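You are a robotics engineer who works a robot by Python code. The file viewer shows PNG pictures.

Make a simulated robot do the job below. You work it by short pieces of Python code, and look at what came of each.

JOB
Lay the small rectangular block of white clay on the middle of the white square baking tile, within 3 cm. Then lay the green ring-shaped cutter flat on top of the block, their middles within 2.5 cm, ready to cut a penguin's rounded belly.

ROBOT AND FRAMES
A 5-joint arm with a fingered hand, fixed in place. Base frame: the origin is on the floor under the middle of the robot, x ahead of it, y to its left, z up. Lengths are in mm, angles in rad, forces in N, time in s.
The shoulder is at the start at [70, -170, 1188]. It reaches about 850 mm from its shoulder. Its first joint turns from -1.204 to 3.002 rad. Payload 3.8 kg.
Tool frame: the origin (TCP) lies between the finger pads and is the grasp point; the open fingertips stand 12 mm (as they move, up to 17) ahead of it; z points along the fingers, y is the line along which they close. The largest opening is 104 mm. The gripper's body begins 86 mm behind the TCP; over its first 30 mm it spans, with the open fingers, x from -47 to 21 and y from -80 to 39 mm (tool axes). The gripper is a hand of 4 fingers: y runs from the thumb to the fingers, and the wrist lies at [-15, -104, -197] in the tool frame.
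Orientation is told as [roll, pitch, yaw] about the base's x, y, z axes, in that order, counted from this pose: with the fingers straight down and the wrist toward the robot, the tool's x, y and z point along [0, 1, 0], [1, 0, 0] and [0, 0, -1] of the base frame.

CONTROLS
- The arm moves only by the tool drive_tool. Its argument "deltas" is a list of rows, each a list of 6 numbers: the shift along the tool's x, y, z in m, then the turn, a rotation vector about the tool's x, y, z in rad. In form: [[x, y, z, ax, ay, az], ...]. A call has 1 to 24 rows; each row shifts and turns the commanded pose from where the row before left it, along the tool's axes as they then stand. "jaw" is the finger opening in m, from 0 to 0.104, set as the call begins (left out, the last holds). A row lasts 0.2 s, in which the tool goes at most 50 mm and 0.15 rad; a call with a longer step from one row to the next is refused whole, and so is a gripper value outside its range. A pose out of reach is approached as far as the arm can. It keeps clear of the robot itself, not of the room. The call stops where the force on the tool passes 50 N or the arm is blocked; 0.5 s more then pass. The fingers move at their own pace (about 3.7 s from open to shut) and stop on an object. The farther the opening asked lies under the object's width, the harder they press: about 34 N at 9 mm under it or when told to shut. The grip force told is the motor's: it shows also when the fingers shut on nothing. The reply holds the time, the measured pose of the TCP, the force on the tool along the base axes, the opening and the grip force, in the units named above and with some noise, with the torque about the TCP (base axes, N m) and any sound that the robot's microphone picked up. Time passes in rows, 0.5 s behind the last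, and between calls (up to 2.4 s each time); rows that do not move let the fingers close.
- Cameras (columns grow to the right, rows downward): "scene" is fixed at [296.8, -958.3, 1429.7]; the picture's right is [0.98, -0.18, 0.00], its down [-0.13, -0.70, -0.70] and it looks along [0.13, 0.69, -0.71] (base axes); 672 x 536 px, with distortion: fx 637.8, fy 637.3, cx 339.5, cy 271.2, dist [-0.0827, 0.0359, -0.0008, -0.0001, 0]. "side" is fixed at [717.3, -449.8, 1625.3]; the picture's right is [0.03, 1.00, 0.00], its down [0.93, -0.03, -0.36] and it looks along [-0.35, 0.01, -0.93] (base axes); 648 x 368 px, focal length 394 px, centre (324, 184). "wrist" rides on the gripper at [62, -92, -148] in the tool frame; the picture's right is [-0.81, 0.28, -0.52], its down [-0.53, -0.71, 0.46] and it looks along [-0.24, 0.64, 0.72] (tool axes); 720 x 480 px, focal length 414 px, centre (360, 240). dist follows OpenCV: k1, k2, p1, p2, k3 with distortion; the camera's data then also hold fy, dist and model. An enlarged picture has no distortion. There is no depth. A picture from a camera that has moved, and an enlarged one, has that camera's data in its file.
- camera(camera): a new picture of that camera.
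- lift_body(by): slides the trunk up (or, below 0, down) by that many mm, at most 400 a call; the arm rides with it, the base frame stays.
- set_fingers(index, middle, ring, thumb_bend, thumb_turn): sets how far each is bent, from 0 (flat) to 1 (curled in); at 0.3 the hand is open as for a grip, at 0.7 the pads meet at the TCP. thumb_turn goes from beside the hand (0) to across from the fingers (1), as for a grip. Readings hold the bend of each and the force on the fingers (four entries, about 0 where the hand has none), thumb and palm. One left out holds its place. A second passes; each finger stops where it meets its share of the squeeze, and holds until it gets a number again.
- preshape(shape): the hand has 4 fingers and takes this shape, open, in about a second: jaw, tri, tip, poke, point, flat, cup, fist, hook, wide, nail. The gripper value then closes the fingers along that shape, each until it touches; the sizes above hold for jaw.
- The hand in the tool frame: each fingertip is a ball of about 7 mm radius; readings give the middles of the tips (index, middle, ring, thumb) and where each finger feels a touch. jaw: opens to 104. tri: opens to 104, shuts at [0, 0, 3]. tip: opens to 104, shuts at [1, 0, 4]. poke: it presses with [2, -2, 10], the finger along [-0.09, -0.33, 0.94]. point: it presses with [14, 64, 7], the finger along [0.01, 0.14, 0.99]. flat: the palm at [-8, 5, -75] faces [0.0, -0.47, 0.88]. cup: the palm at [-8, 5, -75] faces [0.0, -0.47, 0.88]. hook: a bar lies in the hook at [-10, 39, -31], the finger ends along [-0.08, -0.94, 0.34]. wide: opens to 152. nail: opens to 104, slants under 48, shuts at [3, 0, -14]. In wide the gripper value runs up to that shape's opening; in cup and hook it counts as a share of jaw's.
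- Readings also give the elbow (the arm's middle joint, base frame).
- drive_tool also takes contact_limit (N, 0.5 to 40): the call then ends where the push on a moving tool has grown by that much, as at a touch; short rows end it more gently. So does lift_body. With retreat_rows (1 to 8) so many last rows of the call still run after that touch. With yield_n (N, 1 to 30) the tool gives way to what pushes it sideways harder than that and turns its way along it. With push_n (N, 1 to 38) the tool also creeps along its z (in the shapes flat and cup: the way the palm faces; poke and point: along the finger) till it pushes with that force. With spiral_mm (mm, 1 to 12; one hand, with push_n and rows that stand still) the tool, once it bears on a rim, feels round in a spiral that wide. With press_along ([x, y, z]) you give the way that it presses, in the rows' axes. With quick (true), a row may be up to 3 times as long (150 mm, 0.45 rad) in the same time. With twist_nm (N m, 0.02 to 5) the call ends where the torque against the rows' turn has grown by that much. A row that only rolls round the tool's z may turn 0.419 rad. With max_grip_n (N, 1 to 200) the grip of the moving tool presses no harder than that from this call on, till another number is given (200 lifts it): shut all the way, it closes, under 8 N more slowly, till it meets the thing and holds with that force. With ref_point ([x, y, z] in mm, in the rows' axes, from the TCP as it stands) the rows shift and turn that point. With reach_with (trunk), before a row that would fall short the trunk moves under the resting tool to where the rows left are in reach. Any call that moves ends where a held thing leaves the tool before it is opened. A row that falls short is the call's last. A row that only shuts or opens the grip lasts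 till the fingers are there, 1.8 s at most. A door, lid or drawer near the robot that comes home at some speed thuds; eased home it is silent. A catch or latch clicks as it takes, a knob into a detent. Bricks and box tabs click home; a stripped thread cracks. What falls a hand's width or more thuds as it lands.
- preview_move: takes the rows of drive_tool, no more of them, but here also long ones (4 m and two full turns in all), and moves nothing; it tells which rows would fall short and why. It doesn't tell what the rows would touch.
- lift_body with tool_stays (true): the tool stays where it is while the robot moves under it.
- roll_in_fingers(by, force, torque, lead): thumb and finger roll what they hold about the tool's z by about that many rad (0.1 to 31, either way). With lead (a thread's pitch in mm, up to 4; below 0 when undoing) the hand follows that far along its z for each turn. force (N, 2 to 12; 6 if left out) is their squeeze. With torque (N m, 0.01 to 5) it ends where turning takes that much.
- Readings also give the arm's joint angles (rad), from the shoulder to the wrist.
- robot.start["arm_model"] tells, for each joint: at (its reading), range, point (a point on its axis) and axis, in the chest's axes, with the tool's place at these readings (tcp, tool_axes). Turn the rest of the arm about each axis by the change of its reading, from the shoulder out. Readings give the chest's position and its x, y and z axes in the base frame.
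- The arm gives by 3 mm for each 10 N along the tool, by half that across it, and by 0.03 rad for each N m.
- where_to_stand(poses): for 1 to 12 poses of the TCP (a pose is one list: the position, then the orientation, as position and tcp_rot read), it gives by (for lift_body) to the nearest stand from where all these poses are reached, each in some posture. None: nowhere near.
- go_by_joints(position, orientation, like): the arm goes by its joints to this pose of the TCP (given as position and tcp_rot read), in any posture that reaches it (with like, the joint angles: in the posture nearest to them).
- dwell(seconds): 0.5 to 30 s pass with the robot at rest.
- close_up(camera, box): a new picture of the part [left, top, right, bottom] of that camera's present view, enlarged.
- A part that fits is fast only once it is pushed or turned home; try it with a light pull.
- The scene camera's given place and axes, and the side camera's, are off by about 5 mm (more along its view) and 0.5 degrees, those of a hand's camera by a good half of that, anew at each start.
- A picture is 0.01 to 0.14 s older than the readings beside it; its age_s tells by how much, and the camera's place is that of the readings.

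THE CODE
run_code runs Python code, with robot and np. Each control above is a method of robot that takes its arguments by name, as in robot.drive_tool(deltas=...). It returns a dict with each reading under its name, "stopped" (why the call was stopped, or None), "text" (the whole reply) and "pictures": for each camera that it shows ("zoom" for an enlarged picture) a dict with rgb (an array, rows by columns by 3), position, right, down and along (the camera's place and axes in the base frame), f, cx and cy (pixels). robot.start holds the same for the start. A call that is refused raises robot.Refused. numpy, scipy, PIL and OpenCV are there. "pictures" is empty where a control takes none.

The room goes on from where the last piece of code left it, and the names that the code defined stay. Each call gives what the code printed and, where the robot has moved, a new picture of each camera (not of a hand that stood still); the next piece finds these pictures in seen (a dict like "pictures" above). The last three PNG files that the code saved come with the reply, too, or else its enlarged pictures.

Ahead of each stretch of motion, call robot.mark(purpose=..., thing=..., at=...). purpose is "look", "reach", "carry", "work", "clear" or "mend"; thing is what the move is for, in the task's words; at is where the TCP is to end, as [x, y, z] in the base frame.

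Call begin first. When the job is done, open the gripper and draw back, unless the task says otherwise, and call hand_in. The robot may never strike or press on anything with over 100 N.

Request:
begin()

```text
The code runs in /workdir/runs/start0.
time: 0.0
position: [476.3, -148.7, 911.7]
tcp_rot: [0.012, -0.001, 0.009]
ft_force: [-0.6, 0.4, 0.2]
torque: [0.02, -0.03, 0.03]
gripper_width: 103.9
grasp_force: 0.0
shape: jaw
bend: [0.3, 0.3, 0.3, 0.3, 0.97]
finger forces: [0.0, 0.1, 0.0, 0.0, 0.0, 0.0]
fingertips: [[6.3, 57.6, 3.5], [-11.4, 58.8, 3.7], [-27.5, 58.9, 0.0], [-0.7, -59.3, 2.2]]
joint angles: [0.326, -0.016, 0.0, 2.3, 0.0, -1.981, -0.005]
elbow: [207.0, -163.9, 877.9]
trunk travel left (down, up): [-640.0, 300.0]
chest position: [0.2, -0.2, 1187.4]
chest axes: [[1.0, 0.0, 0.0], [0.0, 1.0, 0.0001], [0.0, -0.0001, 1.0]]
at 0 s; pictures: scene, wrist, side
```

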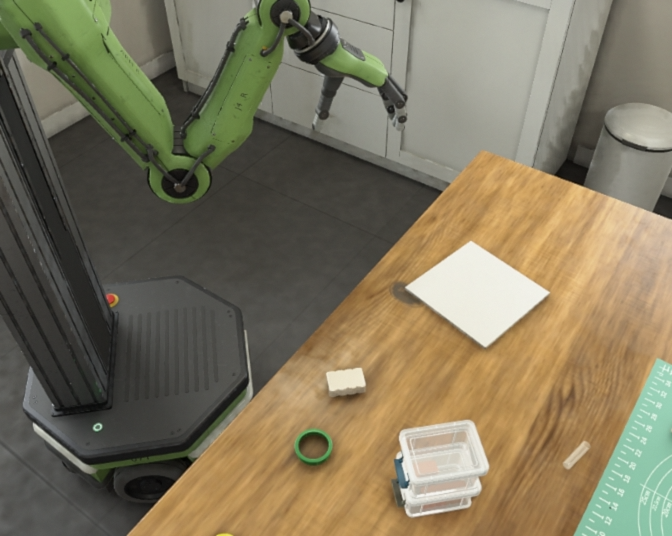

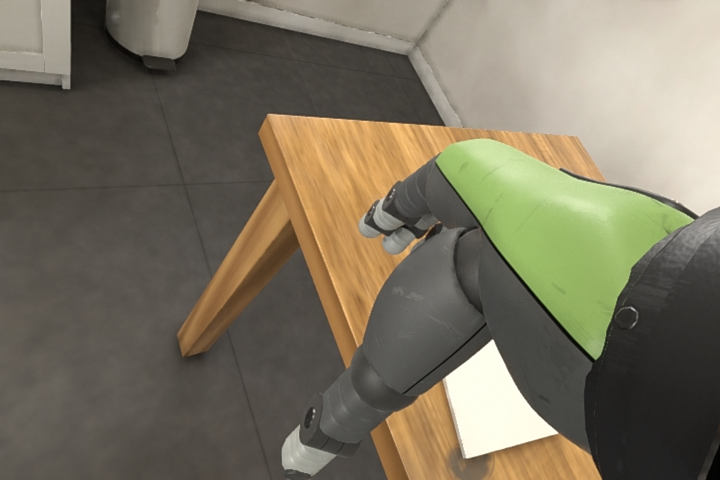

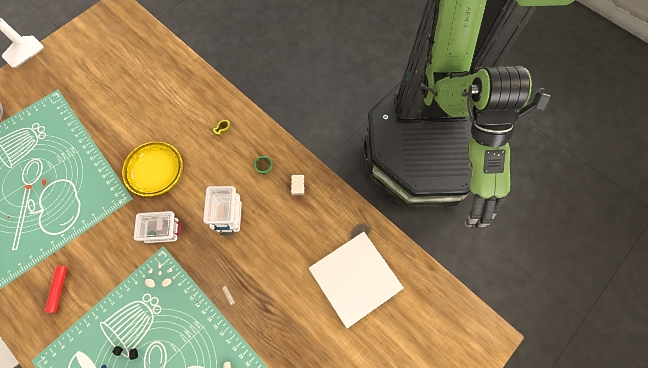

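```python
import json
print(robot.start.keys())
print(robot.start['arm_model'])
for k,v in robot.start['pictures'].items():
    print(k,{a:b for a,b in v.items() if a!='rgb'})
from PIL import Image
Z={}
def zoom(name,cam,box):
    r=robot.close_up(camera=cam,box=box)
    p=r['pictures']['zoom']; Z[name]=p
    Image.fromarray(p['rgb']).save(name+'.png')
    print(name,p['rgb'].shape,{a:b for a,b in p.items() if a!='rgb'})
    return p
zoom('s_br','scene',[280,355,392,475])
zoom('d_br','side',[243,143,319,205])
zoom('s_tile','scene',[395,225,560,360])
```

```text
dict_keys(['stopped', 'text', 'time', 'position', 'tcp_rot', 'ft_force', 'torque', 'gripper_width', 'grasp_force', 'shape', 'bend', 'finger forces', 'fingertips', 'joint angles', 'elbow', 'trunk travel left (down, up)', 'chest position', 'chest axes', 'pictures', 'arm_model'])
{'at': [0.32673, -0.01623, 0.0, 2.29999, 0.0, -1.98095, -0.00436], 'range': [[-1.15192, 2.96706], [-0.40143, 2.56563], [0.0, 0.0], [0.03491, 2.51327], [0.0, 0.0], [-2.00713, 2.00713], [-3.00197, 3.00197]], 'point': [[70.0, -100.3, 0.1], [70.0, -169.4, 0.1], [102.7, -167.8, -96.4], [207.0, -164.0, -311.9], [277.5, -164.6, -247.6], [372.4, -166.6, -79.8], [405.5, -165.8, -123.7]], 'axis': [[0.0, -1.0, 0.0001], [-0.9471, 0.0, -0.321], [0.0, 0.0, 0.0], [0.0052, -0.9999, -0.0152], [0.0, 0.0, 0.0], [0.0052, -0.9999, -0.0152], [0.6018, 0.0153, -0.7985]], 'slides': [False, False, False, False, False, False, False], 'tcp': [476.7, -148.3, -276.8], 'tool_axes': [[-0.0087, 0.9999, 0.0126], [1.0, 0.0087, 0.0001], [0.0, 0.0126, -0.9999]]}
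scene {'position': array([ 296.8, -958.3, 1429.7]), 'right': array([ 0.9832, -0.1827,  0.    ]), 'down': array([-0.1304, -0.7022, -0.7   ]), 'along': array([ 0.1279,  0.6882, -0.7142]), 'f': 637.8, 'cx': 339.5, 'cy': 271.2, 'fy': 637.3, 'dist': array([-0.0827,  0.0359, -0.0008, -0.0001,  0.    ]), 'model': 'radial', 'age_s': 0.043}
wrist {'position': array([ 384.3,  -88.9, 1059. ]), 'right': array([ 0.283 , -0.8148,  0.506 ]), 'down': array([-0.7084, -0.5332, -0.4626]), 'along': array([ 0.6467, -0.2276, -0.728 ]), 'f': 414.0, 'cx': 360.0, 'cy': 240.0, 'age_s': 0.05}
side {'position': array([ 717.3, -449.8, 1625.3]), 'right': array([0.0299, 0.9996, 0.    ]), 'down': array([ 0.9344, -0.0279, -0.3551]), 'along': array([-0.355 ,  0.0106, -0.9348]), 'f': 393.7, 'cx': 324.0, 'cy': 184.0, 'age_s': 0.016}
s_br (538, 672, 3) {'position': array([ 296.8, -958.3, 1429.7]), 'right': array([ 0.9832, -0.1827,  0.    ]), 'down': array([-0.1304, -0.7022, -0.7   ]), 'along': array([ 0.1279,  0.6882, -0.7142]), 'f': 2812.2, 'cx': 351.5, 'cy': -370.7, 'age_s': 0.043}
d_br (368, 648, 3) {'position': array([ 717.3, -449.8, 1625.3]), 'right': array([0.0299, 0.9996, 0.    ]), 'down': array([ 0.9344, -0.0279, -0.3551]), 'along': array([-0.355 ,  0.0106, -0.9348]), 'f': 2336.7, 'cx': 579.2, 'cy': 243.4, 'age_s': 0.016}
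s_tile (538, 672, 3) {'position': array([ 296.8, -958.3, 1429.7]), 'right': array([ 0.9832, -0.1827,  0.    ]), 'down': array([-0.1304, -0.7022, -0.7   ]), 'along': array([ 0.1279,  0.6882, -0.7142]), 'f': 2510.5, 'cx': -212.5, 'cy': 183.5, 'age_s': 0.043}
at 0 s; pictures: s_br.png, d_br.png, s_tile.png
```

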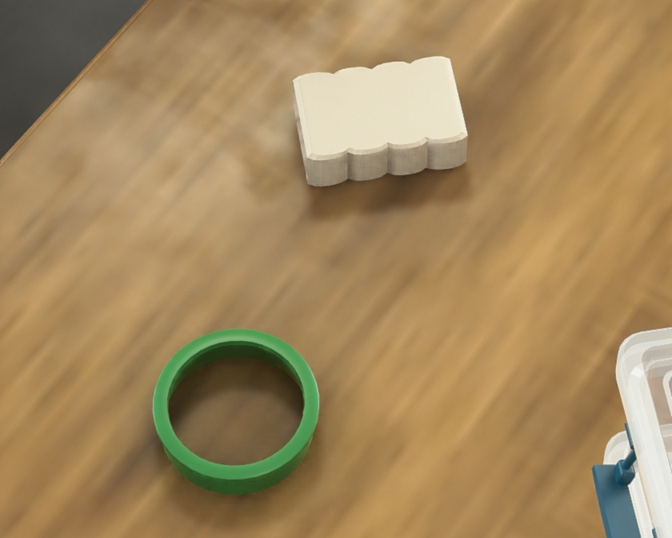

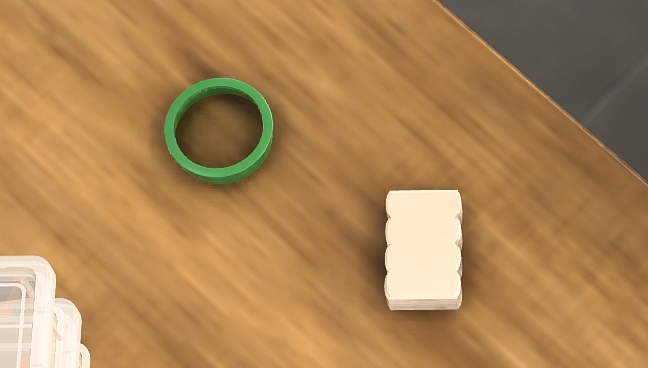

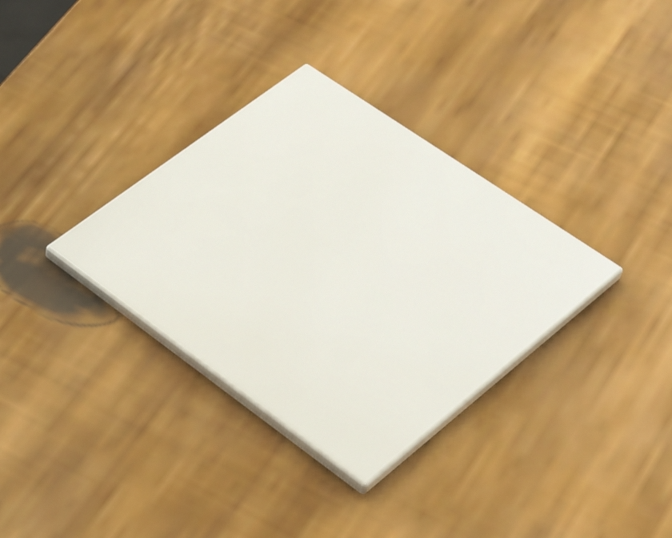

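```python
zoom('d_tile','side',[300,225,412,335])
zoom('s_hand','scene',[300,50,420,146])
zoom('d_hand','side',[440,170,548,232])
```

```text
d_tile (368, 648, 3) {'position': array([ 717.3, -449.8, 1625.3]), 'right': array([0.0299, 0.9996, 0.    ]), 'down': array([ 0.9344, -0.0279, -0.3551]), 'along': array([-0.355 ,  0.0106, -0.9348]), 'f': 1317.1, 'cx': 216.9, 'cy': -137.2, 'age_s': 0.016}
s_hand (538, 672, 3) {'position': array([ 296.8, -958.3, 1429.7]), 'right': array([ 0.9832, -0.1827,  0.    ]), 'down': array([-0.1304, -0.7022, -0.7   ]), 'along': array([ 0.1279,  0.6882, -0.7142]), 'f': 3501.4, 'cx': 222.0, 'cy': 1227.2, 'age_s': 0.043}
d_hand (368, 648, 3) {'position': array([ 717.3, -449.8, 1625.3]), 'right': array([0.0299, 0.9996, 0.    ]), 'down': array([ 0.9344, -0.0279, -0.3551]), 'along': array([-0.355 ,  0.0106, -0.9348]), 'f': 2336.7, 'cx': -685.0, 'cy': 83.1, 'age_s': 0.016}
at 0 s; pictures: d_tile.png, s_hand.png, d_hand.png
```

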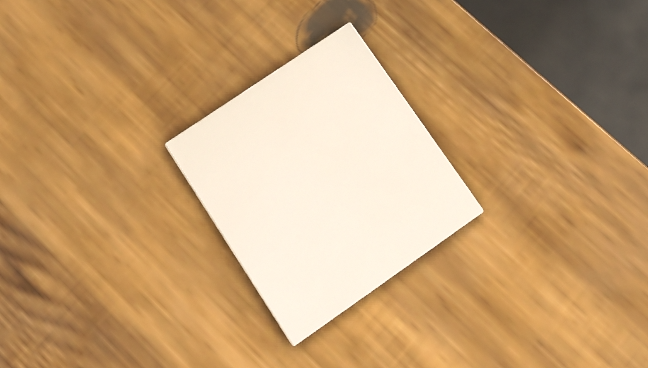

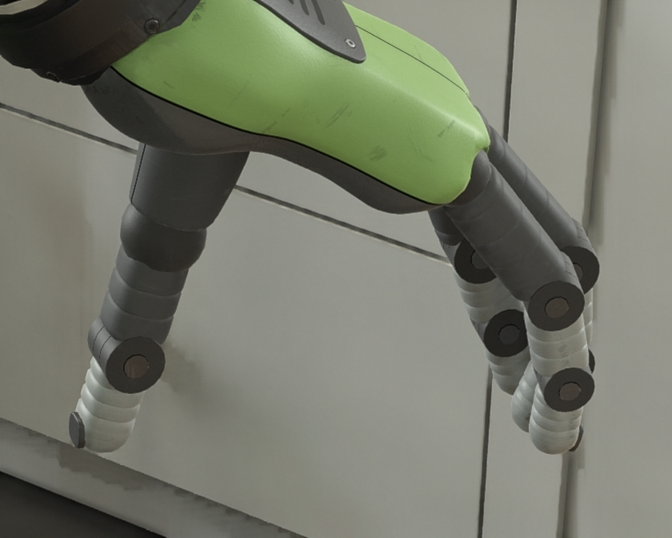

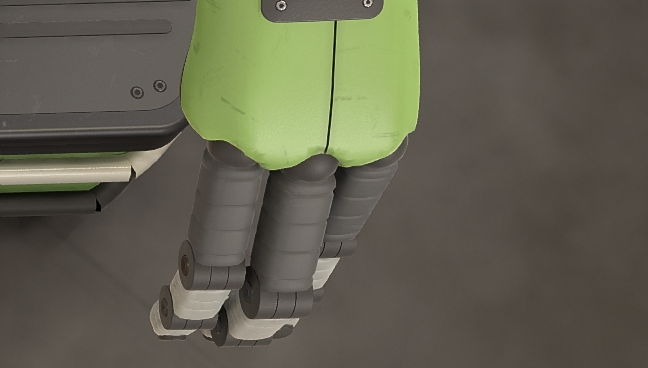

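```python
from scipy.spatial.transform import Rotation as Ro
import cv2
np.set_printoptions(precision=3,suppress=True,linewidth=150)
def ray(p,uv):
    x=(uv[0]-p['cx'])/p['f']; y=(uv[1]-p['cy'])/p.get('fy',p['f'])
    if 'dist' in p:
        K=np.array([[p['f'],0,p['cx']],[0,p['fy'],p['cy']],[0,0,1]])
        x,y=cv2.undistortPoints(np.array([[uv]],float),K,p['dist'])[0,0]
    d=p['along']+x*p['right']+y*p['down']
    return np.array(p['position']),d/np.linalg.norm(d)
def tri(*obs):
    A=np.zeros((3,3));b=np.zeros(3);rs=[ray(p,uv) for p,uv in obs]
    for o,d in rs:
        M=np.eye(3)-np.outer(d,d);A+=M;b+=M@o
    X=np.linalg.solve(A,b)
    return X,[np.linalg.norm(np.cross(X-o,d)) for o,d in rs]
def onz(p,uv,z):
    o,d=ray(p,uv);return o+d*(z-o[2])/d[2]
def proj(p,X):
    v=np.array(X)-p['position'];z=v@p['along']
    return np.stack([p['cx']+p['f']*(v@p['right'])/z,p['cy']+p['f']*(v@p['down'])/z],-1)
print('block')
B=[]
for a,b in [((294,78),(459,190)),((449,56),(459,298)),((467,135),(387,299)),((307,158),(388,191))]:
    X,e=tri((Z['s_br'],a),(Z['d_br'],b));B.append(X);print(X,e)
B=np.array(B);print(B.mean(0))
print('ring',tri((Z['s_br'],(236,403.5)),(Z['d_br'],(218.5,127.5))))
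T=[]
for a,b in [((46,248),(351,23)),((306,64),(483,210)),((623,268),(294,345)),((366,486),(165,144))]:
    X,e=tri((Z['s_tile'],a),(Z['d_tile'],b));T.append(X);print(X,e)
T=np.array(T);print(T.mean(0),[np.linalg.norm(T[i]-T[i-1]) for i in range(4)])
R0=np.array([[0,1,0],[1,0,0],[0,0,-1.]]).T
def Rof(rpy): return Ro.from_euler('xyz',rpy).as_matrix()@R0
def rpyof(R): return Ro.from_matrix(R@R0.T).as_euler('xyz')
s=robot.start
Rn=Rof(s['tcp_rot']);print(Rn.T)
for t in s['fingertips']:
    X=np.array(s['position'])+Rn@np.array(t);print(X,proj(Z['s_hand'],X),proj(Z['d_hand'],X))
```

```text
block
[ 366.189 -487.974  761.296] [np.float64(1.3433718634677154), np.float64(1.3433718634677472)]
[ 411.73  -488.504  761.117] [np.float64(1.2830648896310402), np.float64(1.2830648896311954)]
[ 411.221 -516.564  761.508] [np.float64(1.0389341685543272), np.float64(1.0389341685541709)]
[ 365.491 -516.032  761.608] [np.float64(0.8986055119140025), np.float64(0.8986055119139854)]
[ 388.658 -502.268  761.382]
ring (array([ 334.181, -585.062,  757.38 ]), [np.float64(1.1449284129613553), np.float64(1.1449284129613797)])
[ 505.285 -353.106  750.568] [np.float64(1.3263288417115449), np.float64(1.3263288417114483)]
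[ 631.345 -276.483  752.04 ] [np.float64(1.4884896299002537), np.float64(1.488489629900301)]
[ 709.491 -402.594  752.069] [np.float64(1.7314558018485406), np.float64(1.7314558018482569)]
[ 583.134 -480.76   752.04 ] [np.float64(1.5328222640037223), np.float64(1.5328222640035958)]
[ 607.314 -378.236  751.679] [np.float64(149.52643246502956), np.float64(147.52728336004293), np.float64(148.35943406874003), np.float64(148.58017332020376)]
[[-0.009  1.     0.012]
 [ 1.     0.009  0.001]
 [ 0.001  0.012 -1.   ]]
[ 533.844 -141.84   908.333] [526.539 358.636] [271.53  319.049]
[ 535.204 -159.525  907.922] [547.065 394.007] [216.081 325.184]
[ 535.445 -175.667  911.429] [563.645 414.944] [169.127 324.54 ]
[ 417.011 -149.907  909.432] [112.49  413.764] [187.299 -21.148]
at 0 s; pictures: none, as the robot has not moved
```

```python
from scipy.optimize import least_squares
am=robot.start['arm_model']
AT=np.array(am['at']);PT=np.array(am['point']);AX=np.array(am['axis']);RG=np.array(am['range'])
J=[0,1,3,5,6]
def fk(q5,h=1187.4,full=False):
    R=np.eye(3);t=np.zeros(3);pts=[]
    for j,q in zip(J,q5):
        pts.append(R@PT[j]+t+[0,0,h])
        a=AX[j]/np.linalg.norm(AX[j]);Rj=Ro.from_rotvec(a*(q-AT[j])).as_matrix()
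        tj=PT[j]-Rj@PT[j]
        t=R@tj+t;R=R@Rj
    P=R@np.array(am['tcp'])+t+[0,0,h];RR=R@np.array(am['tool_axes']).T
    return (P,RR,np.array(pts)) if full else (P,RR)
q0=AT[J]
def ik_down(P,h,qi=None):
    def f(q):
        p,R=fk(q,h);return np.r_[p-P,300*(R[:,2]-[0,0,-1])]
    best=None
    for qi in ([0.3,0.5,1.8,-1.5,0],[0.3,0.8,1.5,-1,0.8],[0.3,0.8,1.5,-1,-0.8]):
        r=least_squares(f,qi,bounds=(RG[J,0],RG[J,1]))
        if best is None or r.cost<best.cost-1e-6:best=r
    p,R=fk(best.x,h);return best.x,np.degrees(rpyof(R)),best.cost
# heights
def height(p,top,bot,ztop):
    X=onz(p,top,ztop);zs=np.linspace(ztop-30,ztop,301)
    e=[np.linalg.norm(proj(p,[X[0],X[1],z])-bot) for z in zs];return ztop-zs[np.argmin(e)],min(e)
print('block h',height(Z['s_br'],(467,135),(466,162),761.4),height(Z['s_br'],(307,158),(308,184),761.4))
print('ring h',height(Z['s_br'],(236,479),(238,494),757.4))
print('tile h',height(Z['s_tile'],(366,486),(364,494),751.7))
for uv in [(152,404),(320,404),(236,328),(236,479),(168,404),(304,404)]: print(onz(Z['s_br'],uv,757.4))
for name,P in [('block',[388.7,-502.3,760]),('ring',[334,-585,760]),('tile',[607,-378,765])]:
    for h in [950,1000,1050,1100,1150,1187,1250,1300,1350,1400,1480]:
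        print(name,h,*ik_down(np.array(P),h))
```

```text
block h (np.float64(13.5), np.float64(0.29414248523920045)) (np.float64(13.100000000000023), np.float64(0.40104881522881014))
ring h (np.float64(8.100000000000023), np.float64(0.9752258187214852))
tile h (np.float64(4.399999999999977), np.float64(0.07419754960943194))
[ 313.276 -581.975  757.4  ]
[ 356.811 -590.064  757.4  ]
[ 338.526 -563.724  757.4  ]
[ 331.747 -607.128  757.4  ]
[ 317.422 -582.745  757.4  ]
[ 352.665 -589.294  757.4  ]
block 950 [ 0.354  0.849  1.907 -2.007  1.135] [ -2.372 -12.335 -77.289] 5657.58442698891
block 1000 [ 0.243  0.827  1.927 -2.007  1.278] [ -1.603 -10.552 -81.705] 3583.842761297847
block 1050 [ 0.176  0.794  1.894 -2.007  1.41 ] [ -0.983  -8.143 -87.984] 1920.0789356229666
block 1100 [ 0.146  0.752  1.817 -2.007  1.548] [ -0.505  -5.525 -96.405] 796.8405075577908
block 1150 [ 0.153  0.699  1.689 -2.007  1.709] [  -0.175   -2.994 -107.726] 206.22379248786015
block 1187 [ 0.19   0.651  1.545 -2.007  1.861] [  -0.038   -1.433 -119.089] 41.73139370764019
block 1250 [ 0.039  0.64   1.53  -1.673  1.696] [   0.       0.    -100.628] 1.9124414376892556e-05
block 1300 [-0.094  0.641  1.485 -1.26   1.427] [  0.      0.    -75.732] 1.9124414377510497e-05
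block 1350 [-0.112  0.603  1.316 -0.922  1.212] [  0.      0.    -60.489] 1.9124414376892383e-05
block 1400 [-0.047  0.543  1.062 -0.638  1.032] [ -0.      0.    -51.546] 1.912441437655046e-05
block 1480 [ 0.325  0.442  0.189 -0.038  0.739] [ -0.014  -0.019 -44.671] 28.089537348968825
ring 950 [ 0.652  0.976  1.262 -2.007  1.248] [  -4.154   -5.217 -110.477] 6816.153214582177
ring 1000 [ 0.523  0.926  1.288 -2.007  1.437] [  -3.401   -6.76  -115.856] 5471.307658296577
ring 1050 [ 0.414  0.874  1.315 -2.007  1.604] [  -2.439   -7.788 -120.401] 3928.170536479429
ring 1100 [ 0.374  0.819  1.257 -2.007  1.771] [  -1.581   -7.424 -128.396] 2500.4315605077195
ring 1150 [ 1.073  0.794  0.035 -1.854  2.576] [ -0.138  -2.695 164.214] 247.75437680450665
ring 1187 [ 1.     0.757  0.035 -1.755  2.512] [ -0.137  -2.294 170.897] 167.95583535903233
ring 1250 [ 0.882  0.697  0.035 -1.573  2.416] [  -0.07    -1.031 -177.934] 30.83769406720972
ring 1300 [ 0.753  0.648  0.105 -1.445  2.32 ] [   0.       0.    -166.727] 1.9124414376480576e-05
ring 1350 [ 0.313  0.607  0.691 -1.382  2.018] [  -0.       0.    -133.064] 1.9124414376304122e-05
ring 1400 [-0.02   0.629  0.883 -0.702  1.36 ] [  0.      0.    -74.153] 1.9124414376686452e-05
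ring 1480 [ 0.258  0.543  0.191 -0.088  0.974] [ -0.009  -0.118 -58.335] 318.58673020626986
tile 950 [ 0.824  0.435  1.621 -1.909  0.496] [ -0.      0.    -42.189] 1.9124414377304397e-05
tile 1000 [ 0.718  0.429  1.613 -1.807  0.548] [  0.      0.    -42.751] 1.9124414376892447e-05
tile 1050 [ 0.625  0.42   1.581 -1.688  0.582] [  0.      0.    -42.347] 1.912441437627446e-05
tile 1100 [ 0.547  0.407  1.525 -1.553  0.596] [  0.      0.    -41.092] 1.9124414376068427e-05
tile 1150 [ 0.487  0.39   1.442 -1.403  0.593] [ -0.      0.    -39.169] 1.9124414376894206e-05
tile 1187 [ 0.456  0.376  1.361 -1.283  0.58 ] [  0.      0.    -37.449] 1.9124414376686405e-05
tile 1250 [ 0.435  0.348  1.176 -1.061  0.54 ] [  0.      0.    -34.234] 1.9124414377098364e-05
tile 1300 [ 0.456  0.323  0.969 -0.861  0.494] [ -0.     0.   -31.64] 1.9124414376892383e-05
tile 1350 [ 0.54   0.297  0.646 -0.605  0.43 ] [  0.      0.    -29.079] 1.912441437648041e-05
tile 1400 [ 0.689  0.276  0.192 -0.273  0.354] [  0.081  -0.688 -26.537] 138.69584244802925
tile 1480 [ 0.599  0.259  0.192 -0.157  0.348] [  0.141  -1.905 -24.241] 2688.1523700689036
at 0 s; pictures: none, as the robot has not moved
```

```python
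def Rdown(yaw_deg,lean=0.): return Rof([0,0,np.radians(yaw_deg)])@Ro.from_rotvec([0,np.radians(lean),0]).as_matrix()
def ik_yaw(P,yaw,h,qi=(0.1,0.6,1.4,-1.3,1.4)):
    yd=np.array([np.cos(np.radians(yaw)),np.sin(np.radians(yaw)),0])
    def f(q):
        p,R=fk(q,h);return np.r_[p-P,300*(R[:,1]-yd)]
    r=least_squares(f,qi,bounds=(RG[J,0],RG[J,1]));p,R=fk(r.x,h)
    lean=np.degrees(Ro.from_matrix(Rdown(yaw).T@R).as_rotvec())
    return r.x,lean,round(r.cost,2)
for h in [1187,1220,1250,1275,1300,1330,1350,1370,1390]:
    print('block',h,*ik_yaw(np.array([388.7,-502.3,765]),-90.7,h))
for h in [1275,1300,1330,1350,1370,1380,1390]:
    for yaw in [-80,-100,-120]:
        print('ring',h,yaw,*ik_yaw(np.array([334,-585,764]),yaw,h))
for h in [1350,1370,1380,1390,1400]:
    print('tile',h,*ik_down(np.array([607,-378,782]),h))
sp=robot.start['pictures']
print('box',tri((sp['scene'],(401,431)),(sp['side'],(235,187))),tri((sp['scene'],(472,421)),(sp['side'],(232,224))),tri((sp['scene'],(412,484)),(sp['side'],(207,187))))
print('yellow cutter',onz(sp['side'],(222,127),752))
print('table edge',onz(sp['side'],(135,0),747),onz(sp['side'],(523,338),747))
print(robot.where_to_stand(poses=[[388.7,-502.3,765,0,0,np.radians(-90.7)]])['text'])
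print(robot.where_to_stand(poses=[[334,-585,764,0,0,np.radians(-95)]])['text'])
```

```text
block 1187 [ 0.157  0.685  1.598 -1.925  1.328] [ -0.    -14.169  -0.   ] 0.0
block 1220 [ 0.102  0.664  1.565 -1.799  1.406] [ -0.    -10.448  -0.   ] 0.0
block 1250 [ 0.042  0.65   1.541 -1.659  1.496] [-0.    -5.597 -0.   ] 0.0
block 1275 [-0.035  0.646  1.537 -1.499  1.614] [-0.     1.175  0.   ] 0.0
block 1300 [-0.113  0.649  1.517 -1.313  1.738] [ 0.816  8.56  -0.069] 11.99
block 1330 [-0.088  0.618  1.407 -1.222  1.715] [ 2.374  8.297 -0.195] 98.88
block 1350 [-0.068  0.598  1.327 -1.156  1.7  ] [ 3.407  8.309 -0.282] 200.68
block 1370 [-0.045  0.578  1.241 -1.085  1.685] [ 4.434  8.485 -0.376] 335.08
block 1390 [-0.018  0.558  1.147 -1.006  1.671] [ 5.451  8.845 -0.482] 500.03
ring 1275 -80 [ 0.051  0.728  1.263 -1.502  1.151] [ -0.   -22.79  -0.  ] 0.0
ring 1275 -100 [ 0.21   0.697  1.067 -1.63   1.345] [ -0.    -21.031  -0.   ] 0.0
ring 1275 -120 [-0.272  0.797  1.521 -1.318  2.45 ] [-0.    26.692  0.   ] 0.0
ring 1300 -80 [ 0.035  0.707  1.209 -1.394  1.201] [ -0.   -19.42  -0.  ] 0.0
ring 1300 -100 [ 0.187  0.677  1.028 -1.526  1.404] [ -0.   -17.55  -0.  ] 0.0
ring 1300 -120 [-0.194  0.742  1.404 -1.301  2.341] [-0.    22.213  0.   ] 0.0
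ring 1330 -80 [ 0.017  0.683  1.138 -1.246  1.265] [ -0.    -14.692  -0.   ] 0.0
ring 1330 -100 [ 0.15   0.656  0.988 -1.383  1.49 ] [ -0.    -12.187  -0.   ] 0.0
ring 1330 -120 [-0.08   0.682  1.231 -1.283  2.197] [-0.    15.748  0.   ] 0.0
ring 1350 -80 [ 0.005  0.668  1.085 -1.133  1.313] [ -0.    -10.948  -0.   ] 0.0
ring 1350 -100 [ 0.11   0.644  0.974 -1.267  1.569] [-0.    -7.201 -0.   ] 0.0
ring 1350 -120 [ 0.032  0.643  1.064 -1.279  2.066] [-0.     9.325  0.   ] 0.0
ring 1370 -80 [-0.009  0.654  1.025 -1.002  1.369] [-0.    -6.445 -0.   ] 0.0
ring 1370 -100 [-0.012  0.647  1.031 -1.067  1.762] [ 0.049  4.29  -0.002] 0.04
ring 1370 -120 [ 0.161  0.613  0.853 -1.254  1.932] [ 0.743  2.54  -0.003] 10.73
ring 1380 -80 [-0.017  0.647  0.993 -0.926  1.403] [-0.    -3.725  0.   ] 0.0
ring 1380 -100 [ 0.005  0.637  0.982 -1.026  1.755] [ 0.666  4.502 -0.026] 7.78
ring 1380 -120 [ 0.172  0.606  0.809 -1.212  1.932] [ 1.367  2.787 -0.007] 36.67
ring 1390 -80 [-0.028  0.641  0.958 -0.837  1.443] [-0.    -0.435  0.   ] 0.0
ring 1390 -100 [ 0.022  0.628  0.93  -0.983  1.748] [ 1.287  4.781 -0.054] 28.99
ring 1390 -120 [ 0.183  0.599  0.764 -1.168  1.933] [ 2.003  3.105 -0.015] 79.6
tile 1350 [ 0.5    0.306  0.779 -0.704  0.455] [  0.      0.    -29.956] 1.912441437606846e-05
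tile 1370 [ 0.55   0.295  0.618 -0.586  0.425] [  0.     0.   -28.92] 1.912441437709845e-05
tile 1380 [ 0.59   0.29   0.505 -0.509  0.406] [  0.      0.    -28.363] 1.9124414376480447e-05
tile 1390 [ 0.671  0.284  0.307 -0.387  0.373] [  0.      0.    -27.651] 1.912441437669286e-05
tile 1400 [ 0.712  0.28   0.192 -0.304  0.355] [  0.03   -0.246 -27.081] 14.806139489182858
box (array([ 421.643, -631.079,  840.475]), [np.float64(1.4449180345463122), np.float64(1.4449180345462358)]) (array([ 500.623, -633.043,  837.517]), [np.float64(0.014675334256325941), np.float64(0.014675334256234851)]) (array([ 418.632, -690.576,  839.084]), [np.float64(0.6337021260465691), np.float64(0.633702126046556)])
yellow cutter [ 224.958 -691.347  752.   ]
table edge [-203.514 -970.983  747.   ] [738.252 -36.749 747.   ]
by: None
by: None
at 0 s; pictures: scene, wrist, side
```

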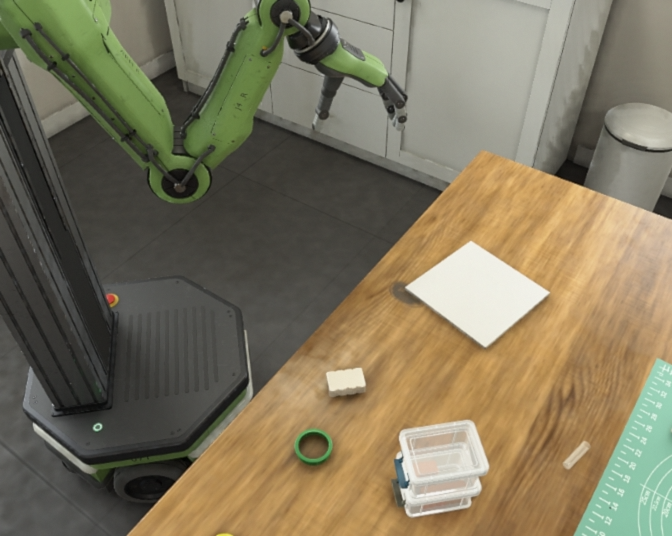

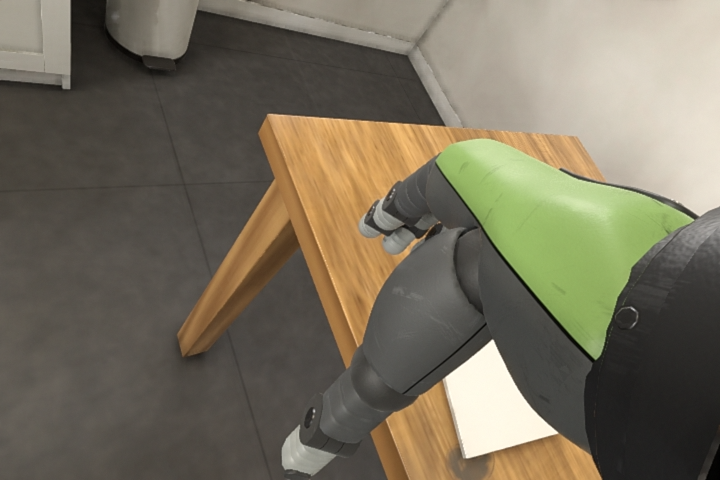

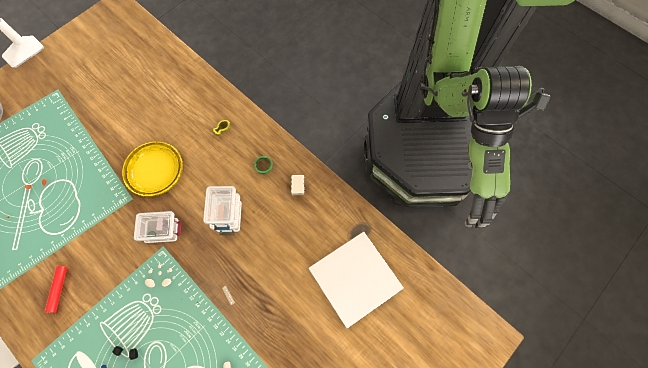

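```python
S=robot.start
def pose(r=None):
    r=r or S;return np.array(r['position'],float),Rof(r['tcp_rot'])
def rows_from(P,R,wps):
    rows=[]
    for p,r in wps:
        rows.append(list(R.T@(np.array(p)-P)/1000)+list(Ro.from_matrix(R.T@r).as_rotvec()))
        P,R=np.array(p,float),r
    return [[float(x) for x in r] for r in rows]
P,R=pose()
for tgt in [([388.7,-502.3,765],Rdown(-90.7)),([388.7,-502.3,765],Rdown(-90.7,-14.2)),([388.7,-502.3,765],Rdown(-90.7,-10)),([388.7,-502.3,765],Rdown(-90.7,-5.6)),([334,-585,764],Rdown(-85)),([607,-378,770],Rdown(-37.6)),([607,-378,770],Rdown(-33))]:
    print(tgt[0],robot.preview_move(deltas=rows_from(P,R,[tgt]))['text'],'\n')
```

```text
[388.7, -502.3, 765] would fall short: row 1 (row 1: the arm can't take that pose from this posture; short by 204.0 mm and 0.803 rad; no clear posture reaches the last pose from here; it does with the tool turned by [0.0, 0.262, 0.0] rad about the base axes; with reach_with the robot looks for a place from which the rows are in reach)
fingertips at the last pose, as now bent (base frame): [[394.0, -560.0, 761.0], [377.0, -561.0, 760.0], [360.0, -560.0, 764.0], [390.0, -443.0, 762.0]] 

[388.7, -502.3, 765] would fall short: row 1 (row 1: the arm can't take that pose from this posture; short by 343.0 mm and 1.414 rad; another posture of the arm reaches the last pose; with reach_with the robot looks for a place from which the rows are in reach)
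fingertips at the last pose, as now bent (base frame): [[393.0, -560.0, 759.0], [377.0, -561.0, 763.0], [361.0, -560.0, 771.0], [389.0, -443.0, 762.0]] 

[388.7, -502.3, 765] would fall short: row 1 (row 1: the arm can't take that pose from this posture; short by 296.0 mm and 1.222 rad; no clear posture reaches the last pose from here; with reach_with the robot looks for a place from which the rows are in reach)
fingertips at the last pose, as now bent (base frame): [[394.0, -560.0, 760.0], [377.0, -561.0, 762.0], [361.0, -560.0, 769.0], [389.0, -443.0, 762.0]] 

[388.7, -502.3, 765] would fall short: row 1 (row 1: the arm can't take that pose from this posture; short by 132.0 mm and 0.524 rad; no clear posture reaches the last pose from here; with reach_with the robot looks for a place from which the rows are in reach)
fingertips at the last pose, as now bent (base frame): [[394.0, -560.0, 760.0], [377.0, -561.0, 761.0], [360.0, -560.0, 767.0], [389.0, -443.0, 762.0]] 

[334, -585, 764] would fall short: row 1 (row 1: the arm can't take that pose from this posture; short by 460.0 mm and 1.414 rad; the last pose is in reach with the trunk moved by 200.0 mm; with reach_with the robot looks for a place from which the rows are in reach)
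fingertips at the last pose, as now bent (base frame): [[345.0, -642.0, 760.0], [328.0, -644.0, 759.0], [311.0, -646.0, 763.0], [329.0, -526.0, 761.0]] 

[607, -378, 770] would fall short: row 1 (row 1: the arm can't take that pose from this posture; short by 276.0 mm and 0.611 rad; another posture of the arm reaches the last pose; with reach_with the robot looks for a place from which the rows are in reach)
fingertips at the last pose, as now bent (base frame): [[657.0, -408.0, 766.0], [647.0, -422.0, 765.0], [637.0, -436.0, 769.0], [560.0, -342.0, 767.0]] 

[607, -378, 770] would fall short: row 1 (row 1: the arm can't take that pose from this posture; short by 288.0 mm and 0.559 rad; the last pose is in reach with the trunk moved by 100.0 mm; with reach_with the robot looks for a place from which the rows are in reach)
fingertips at the last pose, as now bent (base frame): [[659.0, -404.0, 766.0], [651.0, -419.0, 765.0], [641.0, -433.0, 769.0], [558.0, -345.0, 767.0]]
at 0 s; pictures: scene, wrist, side
```

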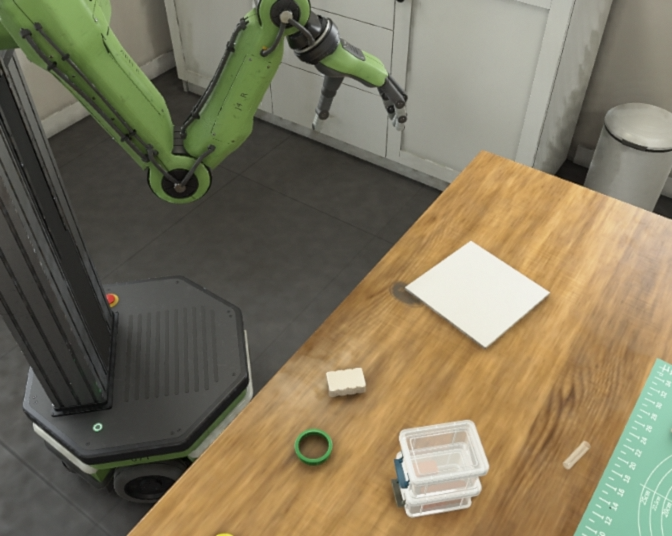

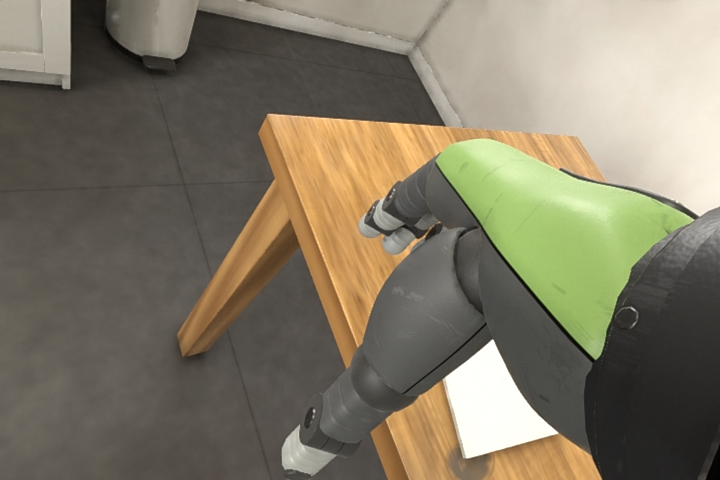

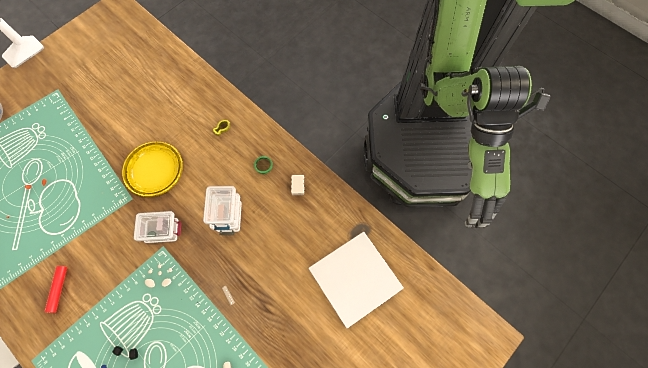

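```python
def orth(R):
    u,_,v=np.linalg.svd(R);return u@v
def jpath(qa,qb,h,n,ease=True):
    out=[]
    for i in range(1,n+1):
        s=i/n
        if ease:s=0.5*s+0.5*(3*s*s-2*s**3)
        p,R=fk(qa+(qb-qa)*s,h);out.append((p,orth(R)))
    return out
h=1187.4
qg,l,c=ik_yaw(np.array([388.7,-502.3,765]),-90.7,1271);print(qg,l,c)
qa=np.array(S['joint angles'])[J]
w=jpath(qa,qg,h,15)
for p,r in w:print(p+[0,0,84],np.degrees(rpyof(r)))
for sg in (1,-1):
    w2=w+[(w[-1][0]+[0,0,sg*10*i],w[-1][1]) for i in range(1,10)]
    print(robot.preview_move(deltas=rows_from(P,R,w2))['text'])
```

```text
[-0.019  0.646  1.535 -1.531  1.589] [-0.    -0.297  0.   ] 0.0
[ 478.004 -156.605  982.429] [ 1.369  1.563 -2.863]
[ 479.45  -167.865  967.045] [ 2.01   3.442 -7.297]
[ 480.369 -182.311  948.7  ] [  2.441   5.507 -12.678]
[ 480.301 -200.059  928.052] [  2.53    7.556 -18.906]
[ 478.818 -221.156  905.865] [  2.212   9.366 -25.862]
[ 475.57  -245.526  883.004] [  1.508  10.722 -33.393]
[ 470.335 -272.912  860.403] [  0.528  11.447 -41.292]
[ 463.057 -302.839  838.997] [ -0.547  11.443 -49.313]
[ 453.881 -334.595  819.641] [ -1.509  10.71  -57.189]
[ 443.154 -367.25   803.018] [ -2.178   9.345 -64.675]
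[ 431.407 -399.687  789.556] [ -2.442   7.526 -71.569]
[ 419.316 -430.677  779.379] [ -2.285   5.469 -77.722]
[ 407.644 -458.939  772.297] [ -1.775   3.4   -83.023]
[ 397.184 -483.212  767.849] [ -1.053   1.521 -87.379]
[ 388.7 -502.3  765.4] [ -0.297  -0.    -90.7  ]
would fall short: row 17, 19, 21, 23 (row 17: the arm can't take that pose from this posture; short by 11.0 mm and 0.0 rad; no clear posture reaches the last pose from here; it does with the tool turned by [0.0, 0.262, 0.0] rad about the base axes; with reach_with the robot looks for a place from which the rows are in reach)
fingertips at the last pose, as now bent (base frame): [[394.0, -560.0, 767.0], [377.0, -561.0, 766.0], [360.0, -561.0, 770.0], [389.0, -443.0, 768.0]]
would fall short: row 17, 19, 21, 23 (row 17: the arm can't take that pose from this posture; short by 11.0 mm and 0.0 rad; the last pose is in reach with the trunk moved by -100.0 mm; with reach_with the robot looks for a place from which the rows are in reach)
fingertips at the last pose, as now bent (base frame): [[394.0, -560.0, 587.0], [377.0, -561.0, 586.0], [360.0, -560.0, 590.0], [390.0, -443.0, 588.0]]
at 0 s; pictures: scene, wrist, side
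```

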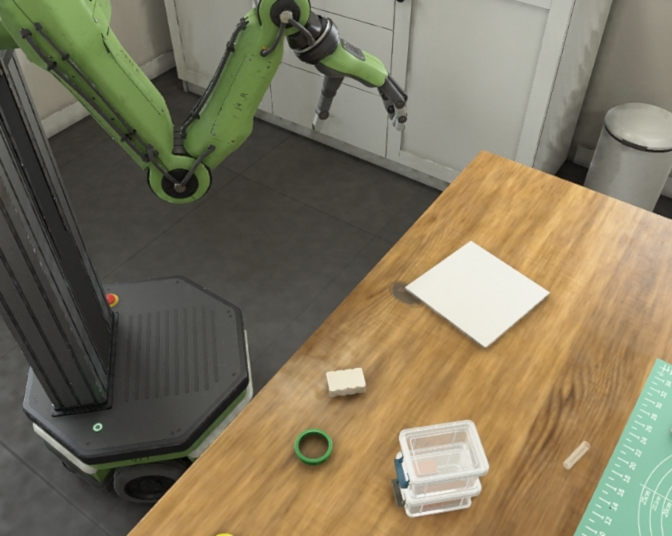

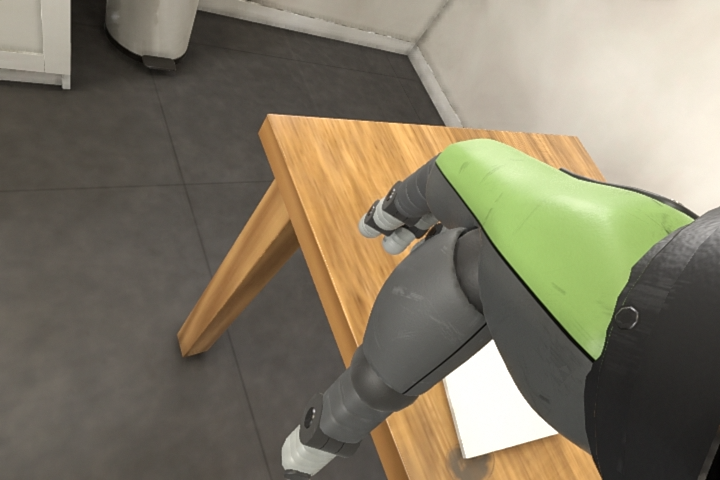

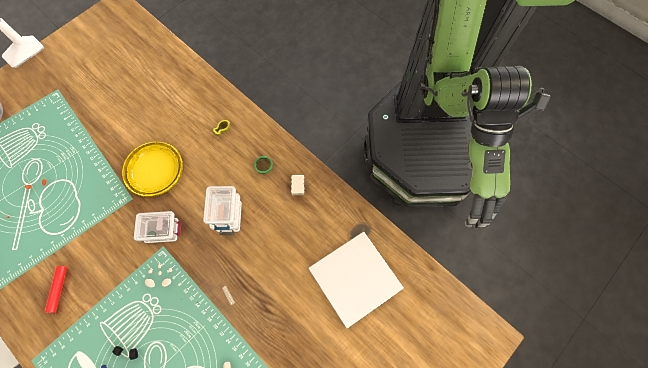

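```python
from scipy.spatial.transform import Slerp
def show(r):
    global S
    S=r;print(r['text'])
def H(): return S['chest position'][2]
def Q(): return np.array(S['joint angles'])[J]
def ik_near(P,Rd,h,qi,w=(1,1,1)):
    w=np.array(w,float)
    def f(q):
        p,R=fk(q,h);return np.r_[10*(p-P),30*w*Ro.from_matrix(Rd.T@orth(R)).as_rotvec()]
    r=least_squares(f,np.clip(qi,RG[J,0]+.031,RG[J,1]-.031),bounds=(RG[J,0]+.03,RG[J,1]-.03));p,R=fk(r.x,h)
    return r.x,p,orth(R)
def check(rows):
    a=np.array(rows);print('rows',len(a),'max step',np.linalg.norm(a[:,:3],axis=1).max()*1000,np.linalg.norm(a[:,3:],axis=1).max())
def ease(s,k=0.6): return (1-k)*s+k*(3*s*s-2*s**3)
def bez(c,s):
    c=[np.array(x,float) for x in c]
    while len(c)>1:c=[a+(b-a)*s for a,b in zip(c[:-1],c[1:])]
    return c[0]
def plan(ctrl,Ra,Rb,n,h,q,w=(1,1,1),verbose=True,k=0.6):
    sl=Slerp([0,1],Ro.from_matrix([Ra,Rb]));out=[]
    for i in range(1,n+1):
        s=min(1,ease(i/n,k));q,p,R=ik_near(bez(ctrl,s),sl(s).as_matrix(),h,q,w);out.append((p,R))
        if verbose:print(p.round(1),np.degrees(rpyof(R)).round(1),q)
    return out
robot.mark(purpose='reach',thing='block of white clay',at=[388.7,-502.3,765])
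show(robot.preshape(shape='tri'))
show(robot.lift_body(by=84,tool_stays=True))
P,R=pose();print(fk(Q(),H())[0])
Ph=np.array([388.7,-502.3,805])
qh,l,c=ik_yaw(Ph,-90.7,H());print(qh,l,c)
Rh=orth(fk(qh,H())[1])
w=plan([P,[440,-400,880],Ph],R,Rh,16,H(),Q())
rows=rows_from(P,R,w);check(rows)
print(robot.preview_move(deltas=rows)['text'])
```

```text
time: 0.9
position: [476.3, -148.6, 911.7]
tcp_rot: [0.012, -0.001, 0.009]
ft_force: [0.5, 0.5, -0.7]
torque: [0.02, 0.0, -0.01]
gripper_width: 102.2
grasp_force: 0.1
shape: tri
bend: [0.31, 0.3, 0.92, 0.3, 0.97]
finger forces: [0.1, 0.0, 0.0, 0.0, 0.0, 0.0]
fingertips: [[8.5, 58.7, 3.1], [-8.4, 59.2, 3.8], [-25.1, -6.9, -49.8], [-0.7, -59.3, 2.2]]
joint angles: [0.326, -0.016, 0.0, 2.3, 0.0, -1.981, -0.003]
elbow: [207.0, -163.9, 877.9]
trunk travel left (down, up): [-640.0, 300.0]
chest position: [0.2, -0.2, 1187.4]
chest axes: [[1.0, 0.0, 0.0], [0.0, 1.0, 0.0001], [0.0, -0.0001, 1.0]]
time: 2.9
position: [477.2, -148.7, 910.0]
tcp_rot: [0.012, -0.001, 0.007]
ft_force: [0.5, -1.1, 0.4]
torque: [-0.01, 0.02, 0.01]
gripper_width: 102.2
grasp_force: 0.1
shape: tri
bend: [0.31, 0.3, 0.95, 0.3, 0.97]
finger forces: [0.0, 0.1, 0.0, 0.0, 0.1, 0.1]
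fingertips: [[8.5, 58.7, 3.1], [-8.4, 59.2, 3.8], [-25.7, -7.2, -54.8], [0.4, -60.1, 1.4]]
joint angles: [0.129, -0.016, 0.0, 2.182, 0.0, -1.665, -0.007]
elbow: [144.3, -165.3, 936.4]
trunk travel left (down, up): [-724.0, 216.0]
chest position: [0.9, -0.0, 1270.3]
chest axes: [[1.0, 0.0, -0.0001], [0.0, 1.0, 0.0002], [0.0001, -0.0002, 1.0]]
[ 476.699 -148.219  909.846]
[ 0.083  0.659  1.556 -1.754  1.434] [-0.    -8.991 -0.   ] 0.0
[ 474.8 -164.5  908.1] [ 0.2  0.2 -2.7] [ 0.121  0.029  2.186 -1.665  0.053]
[ 471.5 -185.9  905.2] [-0.4  0.4 -6.8] [ 0.109  0.089  2.19  -1.666  0.136]
[ 467.3 -211.7  901.4] [ -1.2   0.7 -11.9] [ 0.093  0.16   2.188 -1.666  0.238]
[ 462.3 -240.5  896.7] [ -1.9   0.8 -17.8] [ 0.075  0.239  2.179 -1.665  0.354]
[ 456.6 -271.1  891. ] [ -2.7   1.  -24.3] [ 0.056  0.32   2.161 -1.666  0.481]
[ 450.3 -302.3  884.4] [ -3.6   1.  -31.2] [ 0.037  0.398  2.131 -1.669  0.611]
[ 443.5 -333.1  877. ] [ -4.3   1.  -38.4] [ 0.022  0.468  2.091 -1.674  0.74 ]
[ 436.5 -362.7  868.7] [ -5.1   1.  -45.7] [ 0.011  0.526  2.041 -1.683  0.862]
[ 429.2 -390.4  860. ] [ -5.8   0.9 -53. ] [ 0.006  0.572  1.983 -1.694  0.974]
[ 421.9 -415.6  850.8] [ -6.5   0.8 -60.1] [ 0.007  0.606  1.918 -1.707  1.074]
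[ 414.8 -437.9  841.5] [ -7.1   0.7 -66.9] [ 0.015  0.629  1.849 -1.719  1.163]
[ 408.  -457.1  832.4] [ -7.7   0.6 -73.2] [ 0.026  0.644  1.779 -1.731  1.24 ]
[ 401.8 -473.1  823.8] [ -8.1   0.4 -78.9] [ 0.041  0.652  1.71  -1.74   1.306]
[ 396.4 -485.9  816.1] [ -8.5   0.2 -83.9] [ 0.057  0.657  1.648 -1.747  1.36 ]
[ 391.9 -495.7  809.7] [ -8.8   0.1 -87.8] [ 0.071  0.658  1.595 -1.751  1.404]
[ 388.7 -502.3  805. ] [ -9.   -0.  -90.7] [ 0.083  0.659  1.556 -1.754  1.434]
rows 16 max step 32.52782310284922 0.12791269584942783
every row is in reach
fingertips at the last pose, as now bent (base frame): [[396.0, -560.0, 801.0], [378.0, -561.0, 803.0], [373.0, -495.0, 864.0], [389.0, -442.0, 804.0]]
at 3 s; pictures: scene, wrist, side
```

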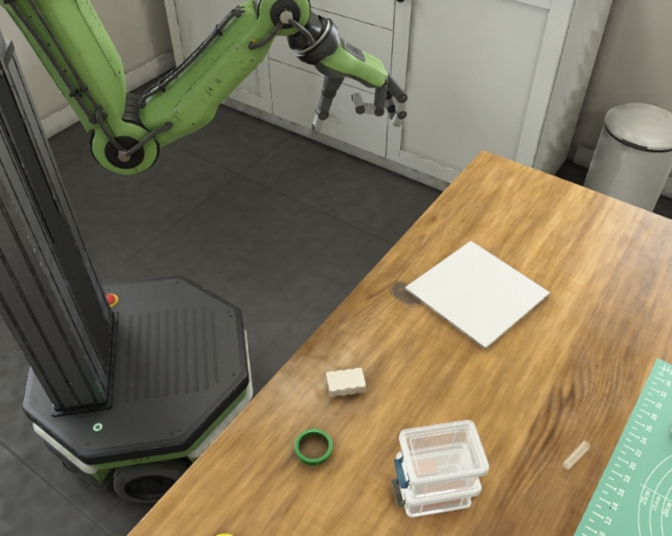

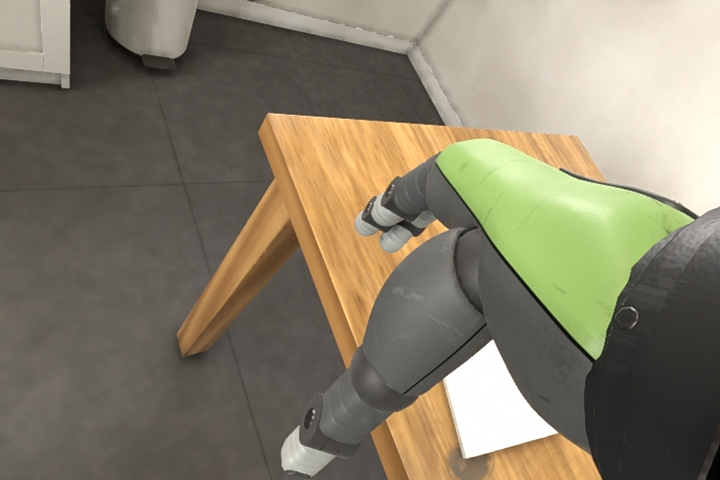

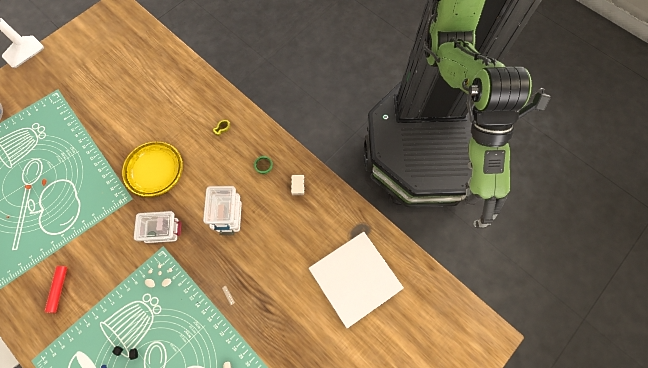

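```python
show(robot.drive_tool(deltas=rows,jaw=0.054))
print(fk(Q(),H())[0])
zoom('s1','scene',[290,310,410,410])
W1=robot.camera(camera='wrist')['pictures']['wrist']
print(proj(W1,B))
c=proj(W1,B).mean(0)
zoom('w1','wrist',[int(c[0]-105),int(min(c[1]-70,340)),int(c[0]+105),int(min(c[1]+70,480))])
```

```text
time: 6.7
position: [389.3, -501.6, 806.5]
tcp_rot: [-0.158, -0.002, -1.581]
ft_force: [-0.2, -0.1, -0.5]
torque: [0.02, 0.03, -0.02]
gripper_width: 52.9
grasp_force: 0.1
shape: tri
bend: [0.49, 0.5, 0.95, 0.5, 1.0]
finger forces: [0.0, 0.1, 0.1, 0.0, 0.0, 0.1]
fingertips: [[9.1, 33.3, 3.8], [-9.3, 33.5, 4.3], [-25.7, -7.2, -54.8], [-0.1, -35.2, 3.4]]
joint angles: [0.08, 0.66, 0.0, 1.566, 0.0, -1.761, 1.436]
elbow: [123.1, -379.2, 1007.3]
joints allow a turn about the tool's z of: [0.0, 0.0]
trunk travel left (down, up): [-724.0, 216.0]
chest position: [0.8, -0.1, 1270.2]
chest axes: [[1.0, 0.0, 0.0], [0.0, 1.0, 0.0002], [0.0, -0.0002, 1.0]]
[ 388.199 -501.196  806.609]
s1 (538, 672, 3) {'position': array([ 296.8, -958.3, 1429.7]), 'right': array([ 0.983, -0.183,  0.   ]), 'down': array([-0.13 , -0.702, -0.7  ]), 'along': array([ 0.128,  0.688, -0.714]), 'f': 3399.0, 'cx': 279.6, 'cy': -207.0, 'age_s': 0.043}
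[[325.541 384.849]
 [253.024 339.368]
 [277.596 292.123]
 [342.897 337.558]]
w1 (480, 720, 3) {'position': array([ 473.6, -410.3,  942.9]), 'right': array([-0.723, -0.265,  0.638]), 'down': array([-0.588,  0.72 , -0.368]), 'along': array([-0.362, -0.641, -0.676]), 'f': 1419.4, 'cx': 569.1, 'cy': -96.0, 'age_s': 0.05}
at 7 s; pictures: scene, wrist, side, s1.png, w1.png
```

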